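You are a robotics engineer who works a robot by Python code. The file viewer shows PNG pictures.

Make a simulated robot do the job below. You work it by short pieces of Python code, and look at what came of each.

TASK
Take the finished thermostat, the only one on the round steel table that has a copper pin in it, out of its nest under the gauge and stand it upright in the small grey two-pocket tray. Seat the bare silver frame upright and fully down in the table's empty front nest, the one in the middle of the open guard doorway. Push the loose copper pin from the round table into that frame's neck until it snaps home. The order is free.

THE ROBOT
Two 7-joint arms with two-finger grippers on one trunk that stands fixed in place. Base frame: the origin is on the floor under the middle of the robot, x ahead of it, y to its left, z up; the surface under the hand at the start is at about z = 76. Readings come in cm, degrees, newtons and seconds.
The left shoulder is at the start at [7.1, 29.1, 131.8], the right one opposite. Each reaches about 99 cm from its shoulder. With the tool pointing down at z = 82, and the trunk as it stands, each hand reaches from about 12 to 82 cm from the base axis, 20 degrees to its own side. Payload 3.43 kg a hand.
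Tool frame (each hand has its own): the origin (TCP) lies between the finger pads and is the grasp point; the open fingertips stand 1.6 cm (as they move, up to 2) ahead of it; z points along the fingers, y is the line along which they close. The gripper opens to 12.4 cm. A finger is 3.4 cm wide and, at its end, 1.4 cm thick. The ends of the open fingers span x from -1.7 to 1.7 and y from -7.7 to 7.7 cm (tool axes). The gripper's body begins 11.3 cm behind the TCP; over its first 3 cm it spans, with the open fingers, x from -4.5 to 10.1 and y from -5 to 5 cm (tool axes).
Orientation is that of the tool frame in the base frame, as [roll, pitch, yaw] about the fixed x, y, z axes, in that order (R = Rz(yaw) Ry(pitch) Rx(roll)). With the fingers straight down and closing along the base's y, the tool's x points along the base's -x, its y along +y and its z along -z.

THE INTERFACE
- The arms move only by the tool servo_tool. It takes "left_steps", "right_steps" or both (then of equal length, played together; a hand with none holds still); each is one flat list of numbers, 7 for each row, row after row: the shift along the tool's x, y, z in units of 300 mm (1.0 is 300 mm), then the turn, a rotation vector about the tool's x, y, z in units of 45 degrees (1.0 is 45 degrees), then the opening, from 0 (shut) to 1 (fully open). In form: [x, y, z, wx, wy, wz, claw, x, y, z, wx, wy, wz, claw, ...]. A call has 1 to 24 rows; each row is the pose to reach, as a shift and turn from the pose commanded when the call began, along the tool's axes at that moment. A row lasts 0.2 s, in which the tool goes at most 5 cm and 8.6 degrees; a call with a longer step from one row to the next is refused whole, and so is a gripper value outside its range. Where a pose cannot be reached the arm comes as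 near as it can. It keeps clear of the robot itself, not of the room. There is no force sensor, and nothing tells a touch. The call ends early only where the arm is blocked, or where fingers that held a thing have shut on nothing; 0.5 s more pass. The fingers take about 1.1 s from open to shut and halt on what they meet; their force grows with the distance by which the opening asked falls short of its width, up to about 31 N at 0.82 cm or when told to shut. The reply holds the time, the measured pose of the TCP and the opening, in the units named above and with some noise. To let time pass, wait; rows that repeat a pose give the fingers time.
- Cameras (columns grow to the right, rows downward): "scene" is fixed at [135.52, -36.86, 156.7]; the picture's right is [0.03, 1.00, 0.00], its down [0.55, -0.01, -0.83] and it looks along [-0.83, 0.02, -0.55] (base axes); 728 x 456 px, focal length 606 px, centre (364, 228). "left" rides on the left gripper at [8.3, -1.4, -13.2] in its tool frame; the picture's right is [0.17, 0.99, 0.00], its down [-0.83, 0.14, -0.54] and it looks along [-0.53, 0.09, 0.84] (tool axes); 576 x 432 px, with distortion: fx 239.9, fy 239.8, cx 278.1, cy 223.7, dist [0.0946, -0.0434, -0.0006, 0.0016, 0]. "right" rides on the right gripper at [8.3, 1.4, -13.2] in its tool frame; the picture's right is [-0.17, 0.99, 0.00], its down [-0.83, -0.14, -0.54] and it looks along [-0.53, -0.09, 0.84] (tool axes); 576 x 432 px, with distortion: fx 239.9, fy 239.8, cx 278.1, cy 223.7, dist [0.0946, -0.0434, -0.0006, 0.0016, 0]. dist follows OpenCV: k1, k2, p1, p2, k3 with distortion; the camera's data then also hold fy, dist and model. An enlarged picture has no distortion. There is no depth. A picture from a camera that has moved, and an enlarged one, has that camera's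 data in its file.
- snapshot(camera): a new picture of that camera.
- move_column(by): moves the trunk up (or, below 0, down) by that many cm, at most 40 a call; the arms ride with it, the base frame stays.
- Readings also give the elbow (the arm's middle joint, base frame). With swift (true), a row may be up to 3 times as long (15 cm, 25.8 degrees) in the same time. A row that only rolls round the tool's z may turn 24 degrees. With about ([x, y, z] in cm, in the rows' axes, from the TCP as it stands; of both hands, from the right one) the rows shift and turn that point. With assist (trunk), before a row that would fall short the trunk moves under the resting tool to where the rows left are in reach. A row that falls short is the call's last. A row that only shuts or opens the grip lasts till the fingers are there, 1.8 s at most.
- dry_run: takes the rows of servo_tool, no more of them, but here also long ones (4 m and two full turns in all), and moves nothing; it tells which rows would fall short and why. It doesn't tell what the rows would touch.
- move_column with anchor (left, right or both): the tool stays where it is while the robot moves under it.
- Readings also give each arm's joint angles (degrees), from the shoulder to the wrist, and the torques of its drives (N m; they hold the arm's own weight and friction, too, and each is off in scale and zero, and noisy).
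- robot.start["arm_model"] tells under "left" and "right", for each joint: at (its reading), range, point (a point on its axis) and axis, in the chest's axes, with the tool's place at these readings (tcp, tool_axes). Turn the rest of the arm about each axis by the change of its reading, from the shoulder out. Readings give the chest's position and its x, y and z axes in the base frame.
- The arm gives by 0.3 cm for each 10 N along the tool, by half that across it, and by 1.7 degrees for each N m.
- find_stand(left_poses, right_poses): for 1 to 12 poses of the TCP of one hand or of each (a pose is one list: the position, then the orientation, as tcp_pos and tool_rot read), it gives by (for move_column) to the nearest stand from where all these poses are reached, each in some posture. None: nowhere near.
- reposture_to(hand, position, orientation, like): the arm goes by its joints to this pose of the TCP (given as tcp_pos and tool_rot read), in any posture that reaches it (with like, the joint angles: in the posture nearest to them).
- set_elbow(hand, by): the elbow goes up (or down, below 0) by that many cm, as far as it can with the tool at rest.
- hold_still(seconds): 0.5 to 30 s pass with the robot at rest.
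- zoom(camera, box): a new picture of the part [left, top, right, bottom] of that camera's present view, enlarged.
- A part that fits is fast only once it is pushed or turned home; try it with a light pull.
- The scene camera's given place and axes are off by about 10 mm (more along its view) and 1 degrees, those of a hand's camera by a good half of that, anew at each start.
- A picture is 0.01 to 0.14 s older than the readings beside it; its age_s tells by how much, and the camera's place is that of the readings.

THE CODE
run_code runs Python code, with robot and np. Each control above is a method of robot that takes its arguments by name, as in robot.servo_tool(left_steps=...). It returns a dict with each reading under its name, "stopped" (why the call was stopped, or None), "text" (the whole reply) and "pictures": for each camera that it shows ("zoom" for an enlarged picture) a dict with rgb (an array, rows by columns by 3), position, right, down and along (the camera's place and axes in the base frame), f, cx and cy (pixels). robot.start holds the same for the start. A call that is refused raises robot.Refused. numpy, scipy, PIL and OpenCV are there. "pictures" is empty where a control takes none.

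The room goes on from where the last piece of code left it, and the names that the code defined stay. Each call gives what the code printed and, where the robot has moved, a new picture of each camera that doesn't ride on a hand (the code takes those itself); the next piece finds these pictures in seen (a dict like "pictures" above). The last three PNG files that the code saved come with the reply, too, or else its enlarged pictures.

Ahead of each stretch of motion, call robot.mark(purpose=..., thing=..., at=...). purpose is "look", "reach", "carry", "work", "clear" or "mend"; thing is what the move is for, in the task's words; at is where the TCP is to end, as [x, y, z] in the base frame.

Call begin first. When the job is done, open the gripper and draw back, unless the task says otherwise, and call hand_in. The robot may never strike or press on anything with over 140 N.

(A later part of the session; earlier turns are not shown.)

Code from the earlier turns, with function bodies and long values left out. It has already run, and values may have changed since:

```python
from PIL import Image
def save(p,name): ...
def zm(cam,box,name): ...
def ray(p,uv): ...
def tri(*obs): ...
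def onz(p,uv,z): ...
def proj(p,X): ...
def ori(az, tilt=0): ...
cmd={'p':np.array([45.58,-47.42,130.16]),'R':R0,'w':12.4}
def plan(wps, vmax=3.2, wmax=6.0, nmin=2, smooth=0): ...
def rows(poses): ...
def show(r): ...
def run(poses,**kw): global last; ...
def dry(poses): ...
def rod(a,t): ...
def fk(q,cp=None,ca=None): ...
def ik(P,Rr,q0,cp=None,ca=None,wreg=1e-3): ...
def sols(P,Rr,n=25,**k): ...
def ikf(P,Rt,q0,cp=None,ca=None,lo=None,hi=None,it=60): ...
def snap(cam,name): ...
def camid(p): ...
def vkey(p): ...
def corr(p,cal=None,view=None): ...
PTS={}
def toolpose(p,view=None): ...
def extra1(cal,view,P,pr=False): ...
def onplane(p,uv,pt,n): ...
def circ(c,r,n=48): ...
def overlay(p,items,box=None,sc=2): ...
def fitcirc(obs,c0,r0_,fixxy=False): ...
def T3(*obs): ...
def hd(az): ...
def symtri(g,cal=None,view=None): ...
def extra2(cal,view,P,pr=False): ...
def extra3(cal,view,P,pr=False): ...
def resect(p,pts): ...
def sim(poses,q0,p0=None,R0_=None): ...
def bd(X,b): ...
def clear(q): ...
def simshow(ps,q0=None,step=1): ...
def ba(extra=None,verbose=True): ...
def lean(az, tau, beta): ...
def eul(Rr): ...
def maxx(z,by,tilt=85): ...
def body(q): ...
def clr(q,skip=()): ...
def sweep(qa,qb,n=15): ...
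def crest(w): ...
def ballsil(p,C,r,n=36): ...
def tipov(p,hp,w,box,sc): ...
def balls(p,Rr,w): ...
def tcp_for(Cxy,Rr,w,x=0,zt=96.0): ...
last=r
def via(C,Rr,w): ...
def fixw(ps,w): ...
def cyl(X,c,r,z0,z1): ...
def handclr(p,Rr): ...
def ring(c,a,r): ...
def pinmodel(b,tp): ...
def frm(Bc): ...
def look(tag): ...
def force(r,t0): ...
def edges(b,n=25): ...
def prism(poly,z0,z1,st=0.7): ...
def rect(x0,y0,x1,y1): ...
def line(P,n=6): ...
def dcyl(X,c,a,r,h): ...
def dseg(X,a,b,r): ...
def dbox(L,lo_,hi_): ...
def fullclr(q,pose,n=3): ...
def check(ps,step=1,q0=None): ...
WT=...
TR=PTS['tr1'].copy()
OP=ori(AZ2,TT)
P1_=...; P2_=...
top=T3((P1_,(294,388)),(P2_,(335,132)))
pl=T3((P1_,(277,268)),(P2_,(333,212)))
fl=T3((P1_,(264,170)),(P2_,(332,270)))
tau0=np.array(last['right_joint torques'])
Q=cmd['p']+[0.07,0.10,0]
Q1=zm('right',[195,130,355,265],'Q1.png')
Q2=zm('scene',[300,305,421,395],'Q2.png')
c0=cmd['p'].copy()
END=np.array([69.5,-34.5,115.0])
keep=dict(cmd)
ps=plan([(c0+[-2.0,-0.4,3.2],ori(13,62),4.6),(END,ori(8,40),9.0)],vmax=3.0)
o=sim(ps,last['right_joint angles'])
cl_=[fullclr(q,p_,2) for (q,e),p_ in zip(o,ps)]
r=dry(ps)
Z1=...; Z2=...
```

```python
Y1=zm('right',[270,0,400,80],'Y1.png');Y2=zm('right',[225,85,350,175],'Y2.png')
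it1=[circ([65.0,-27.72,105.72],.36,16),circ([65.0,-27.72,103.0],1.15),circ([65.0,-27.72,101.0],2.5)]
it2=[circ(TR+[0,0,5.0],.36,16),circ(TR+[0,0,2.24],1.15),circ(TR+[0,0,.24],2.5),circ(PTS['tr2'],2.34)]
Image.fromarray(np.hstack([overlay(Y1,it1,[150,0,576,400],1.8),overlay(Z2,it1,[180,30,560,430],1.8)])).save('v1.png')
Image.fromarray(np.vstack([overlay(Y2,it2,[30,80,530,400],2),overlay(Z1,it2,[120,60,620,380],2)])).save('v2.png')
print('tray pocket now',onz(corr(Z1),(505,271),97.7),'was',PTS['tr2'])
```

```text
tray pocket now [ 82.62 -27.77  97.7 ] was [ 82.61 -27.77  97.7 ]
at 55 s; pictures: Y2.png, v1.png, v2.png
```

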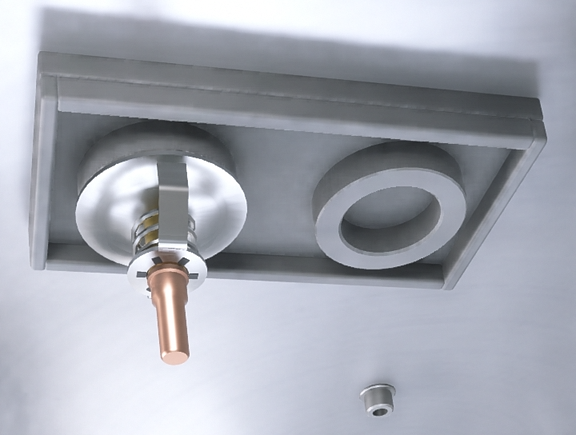

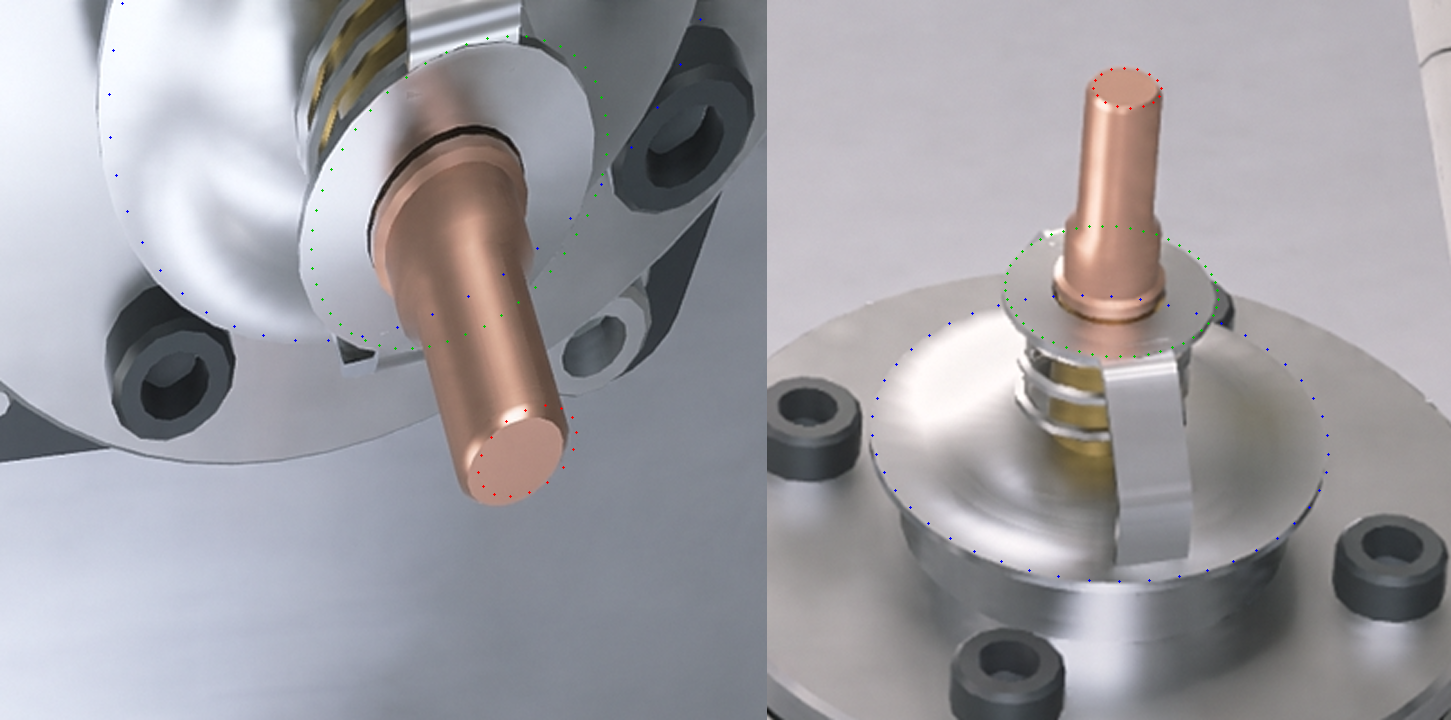

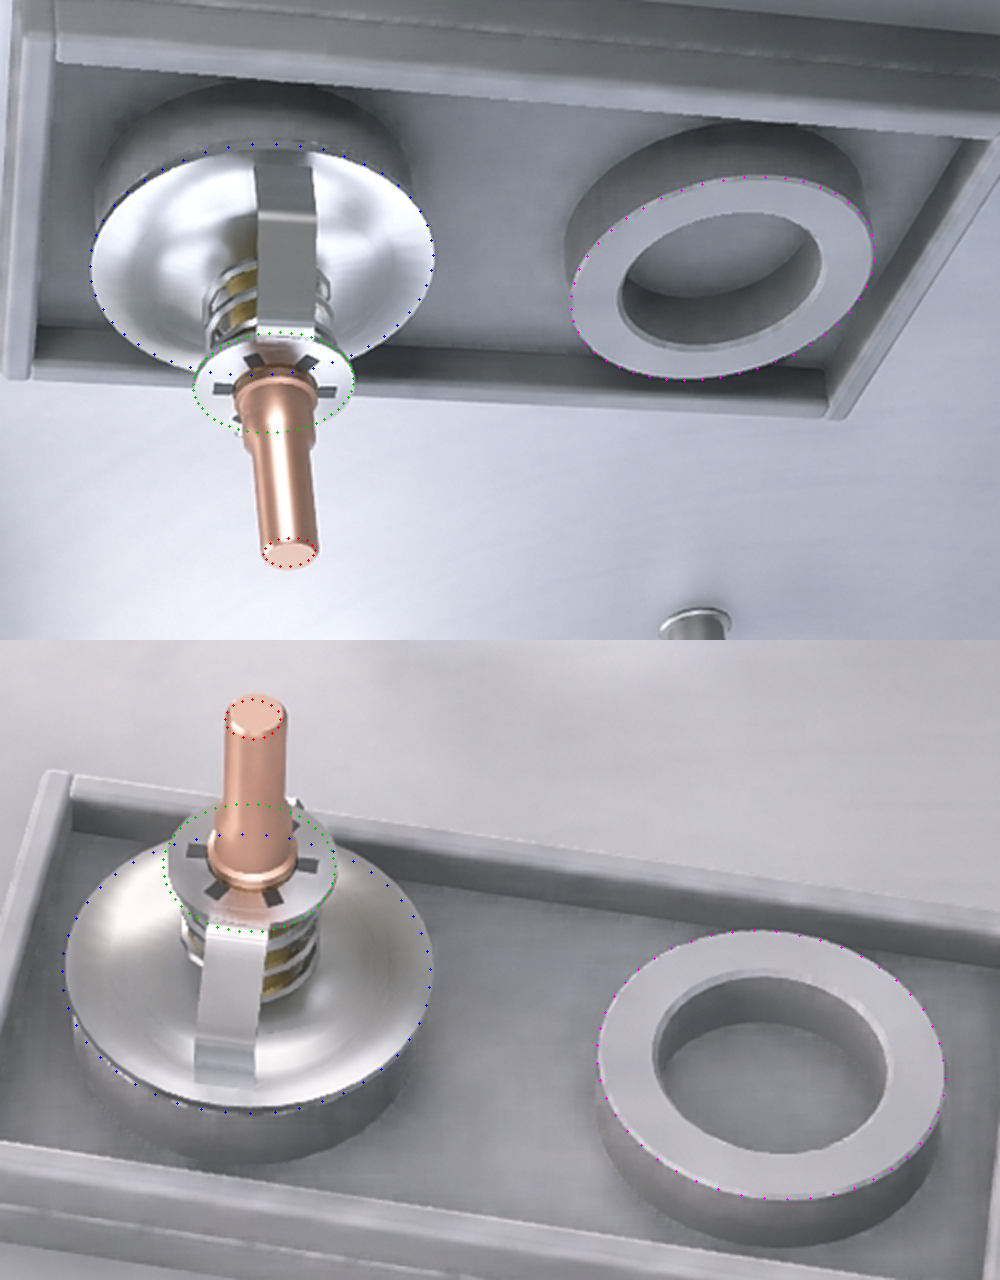

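Request:
hand_in()

```text
Handed in.
```

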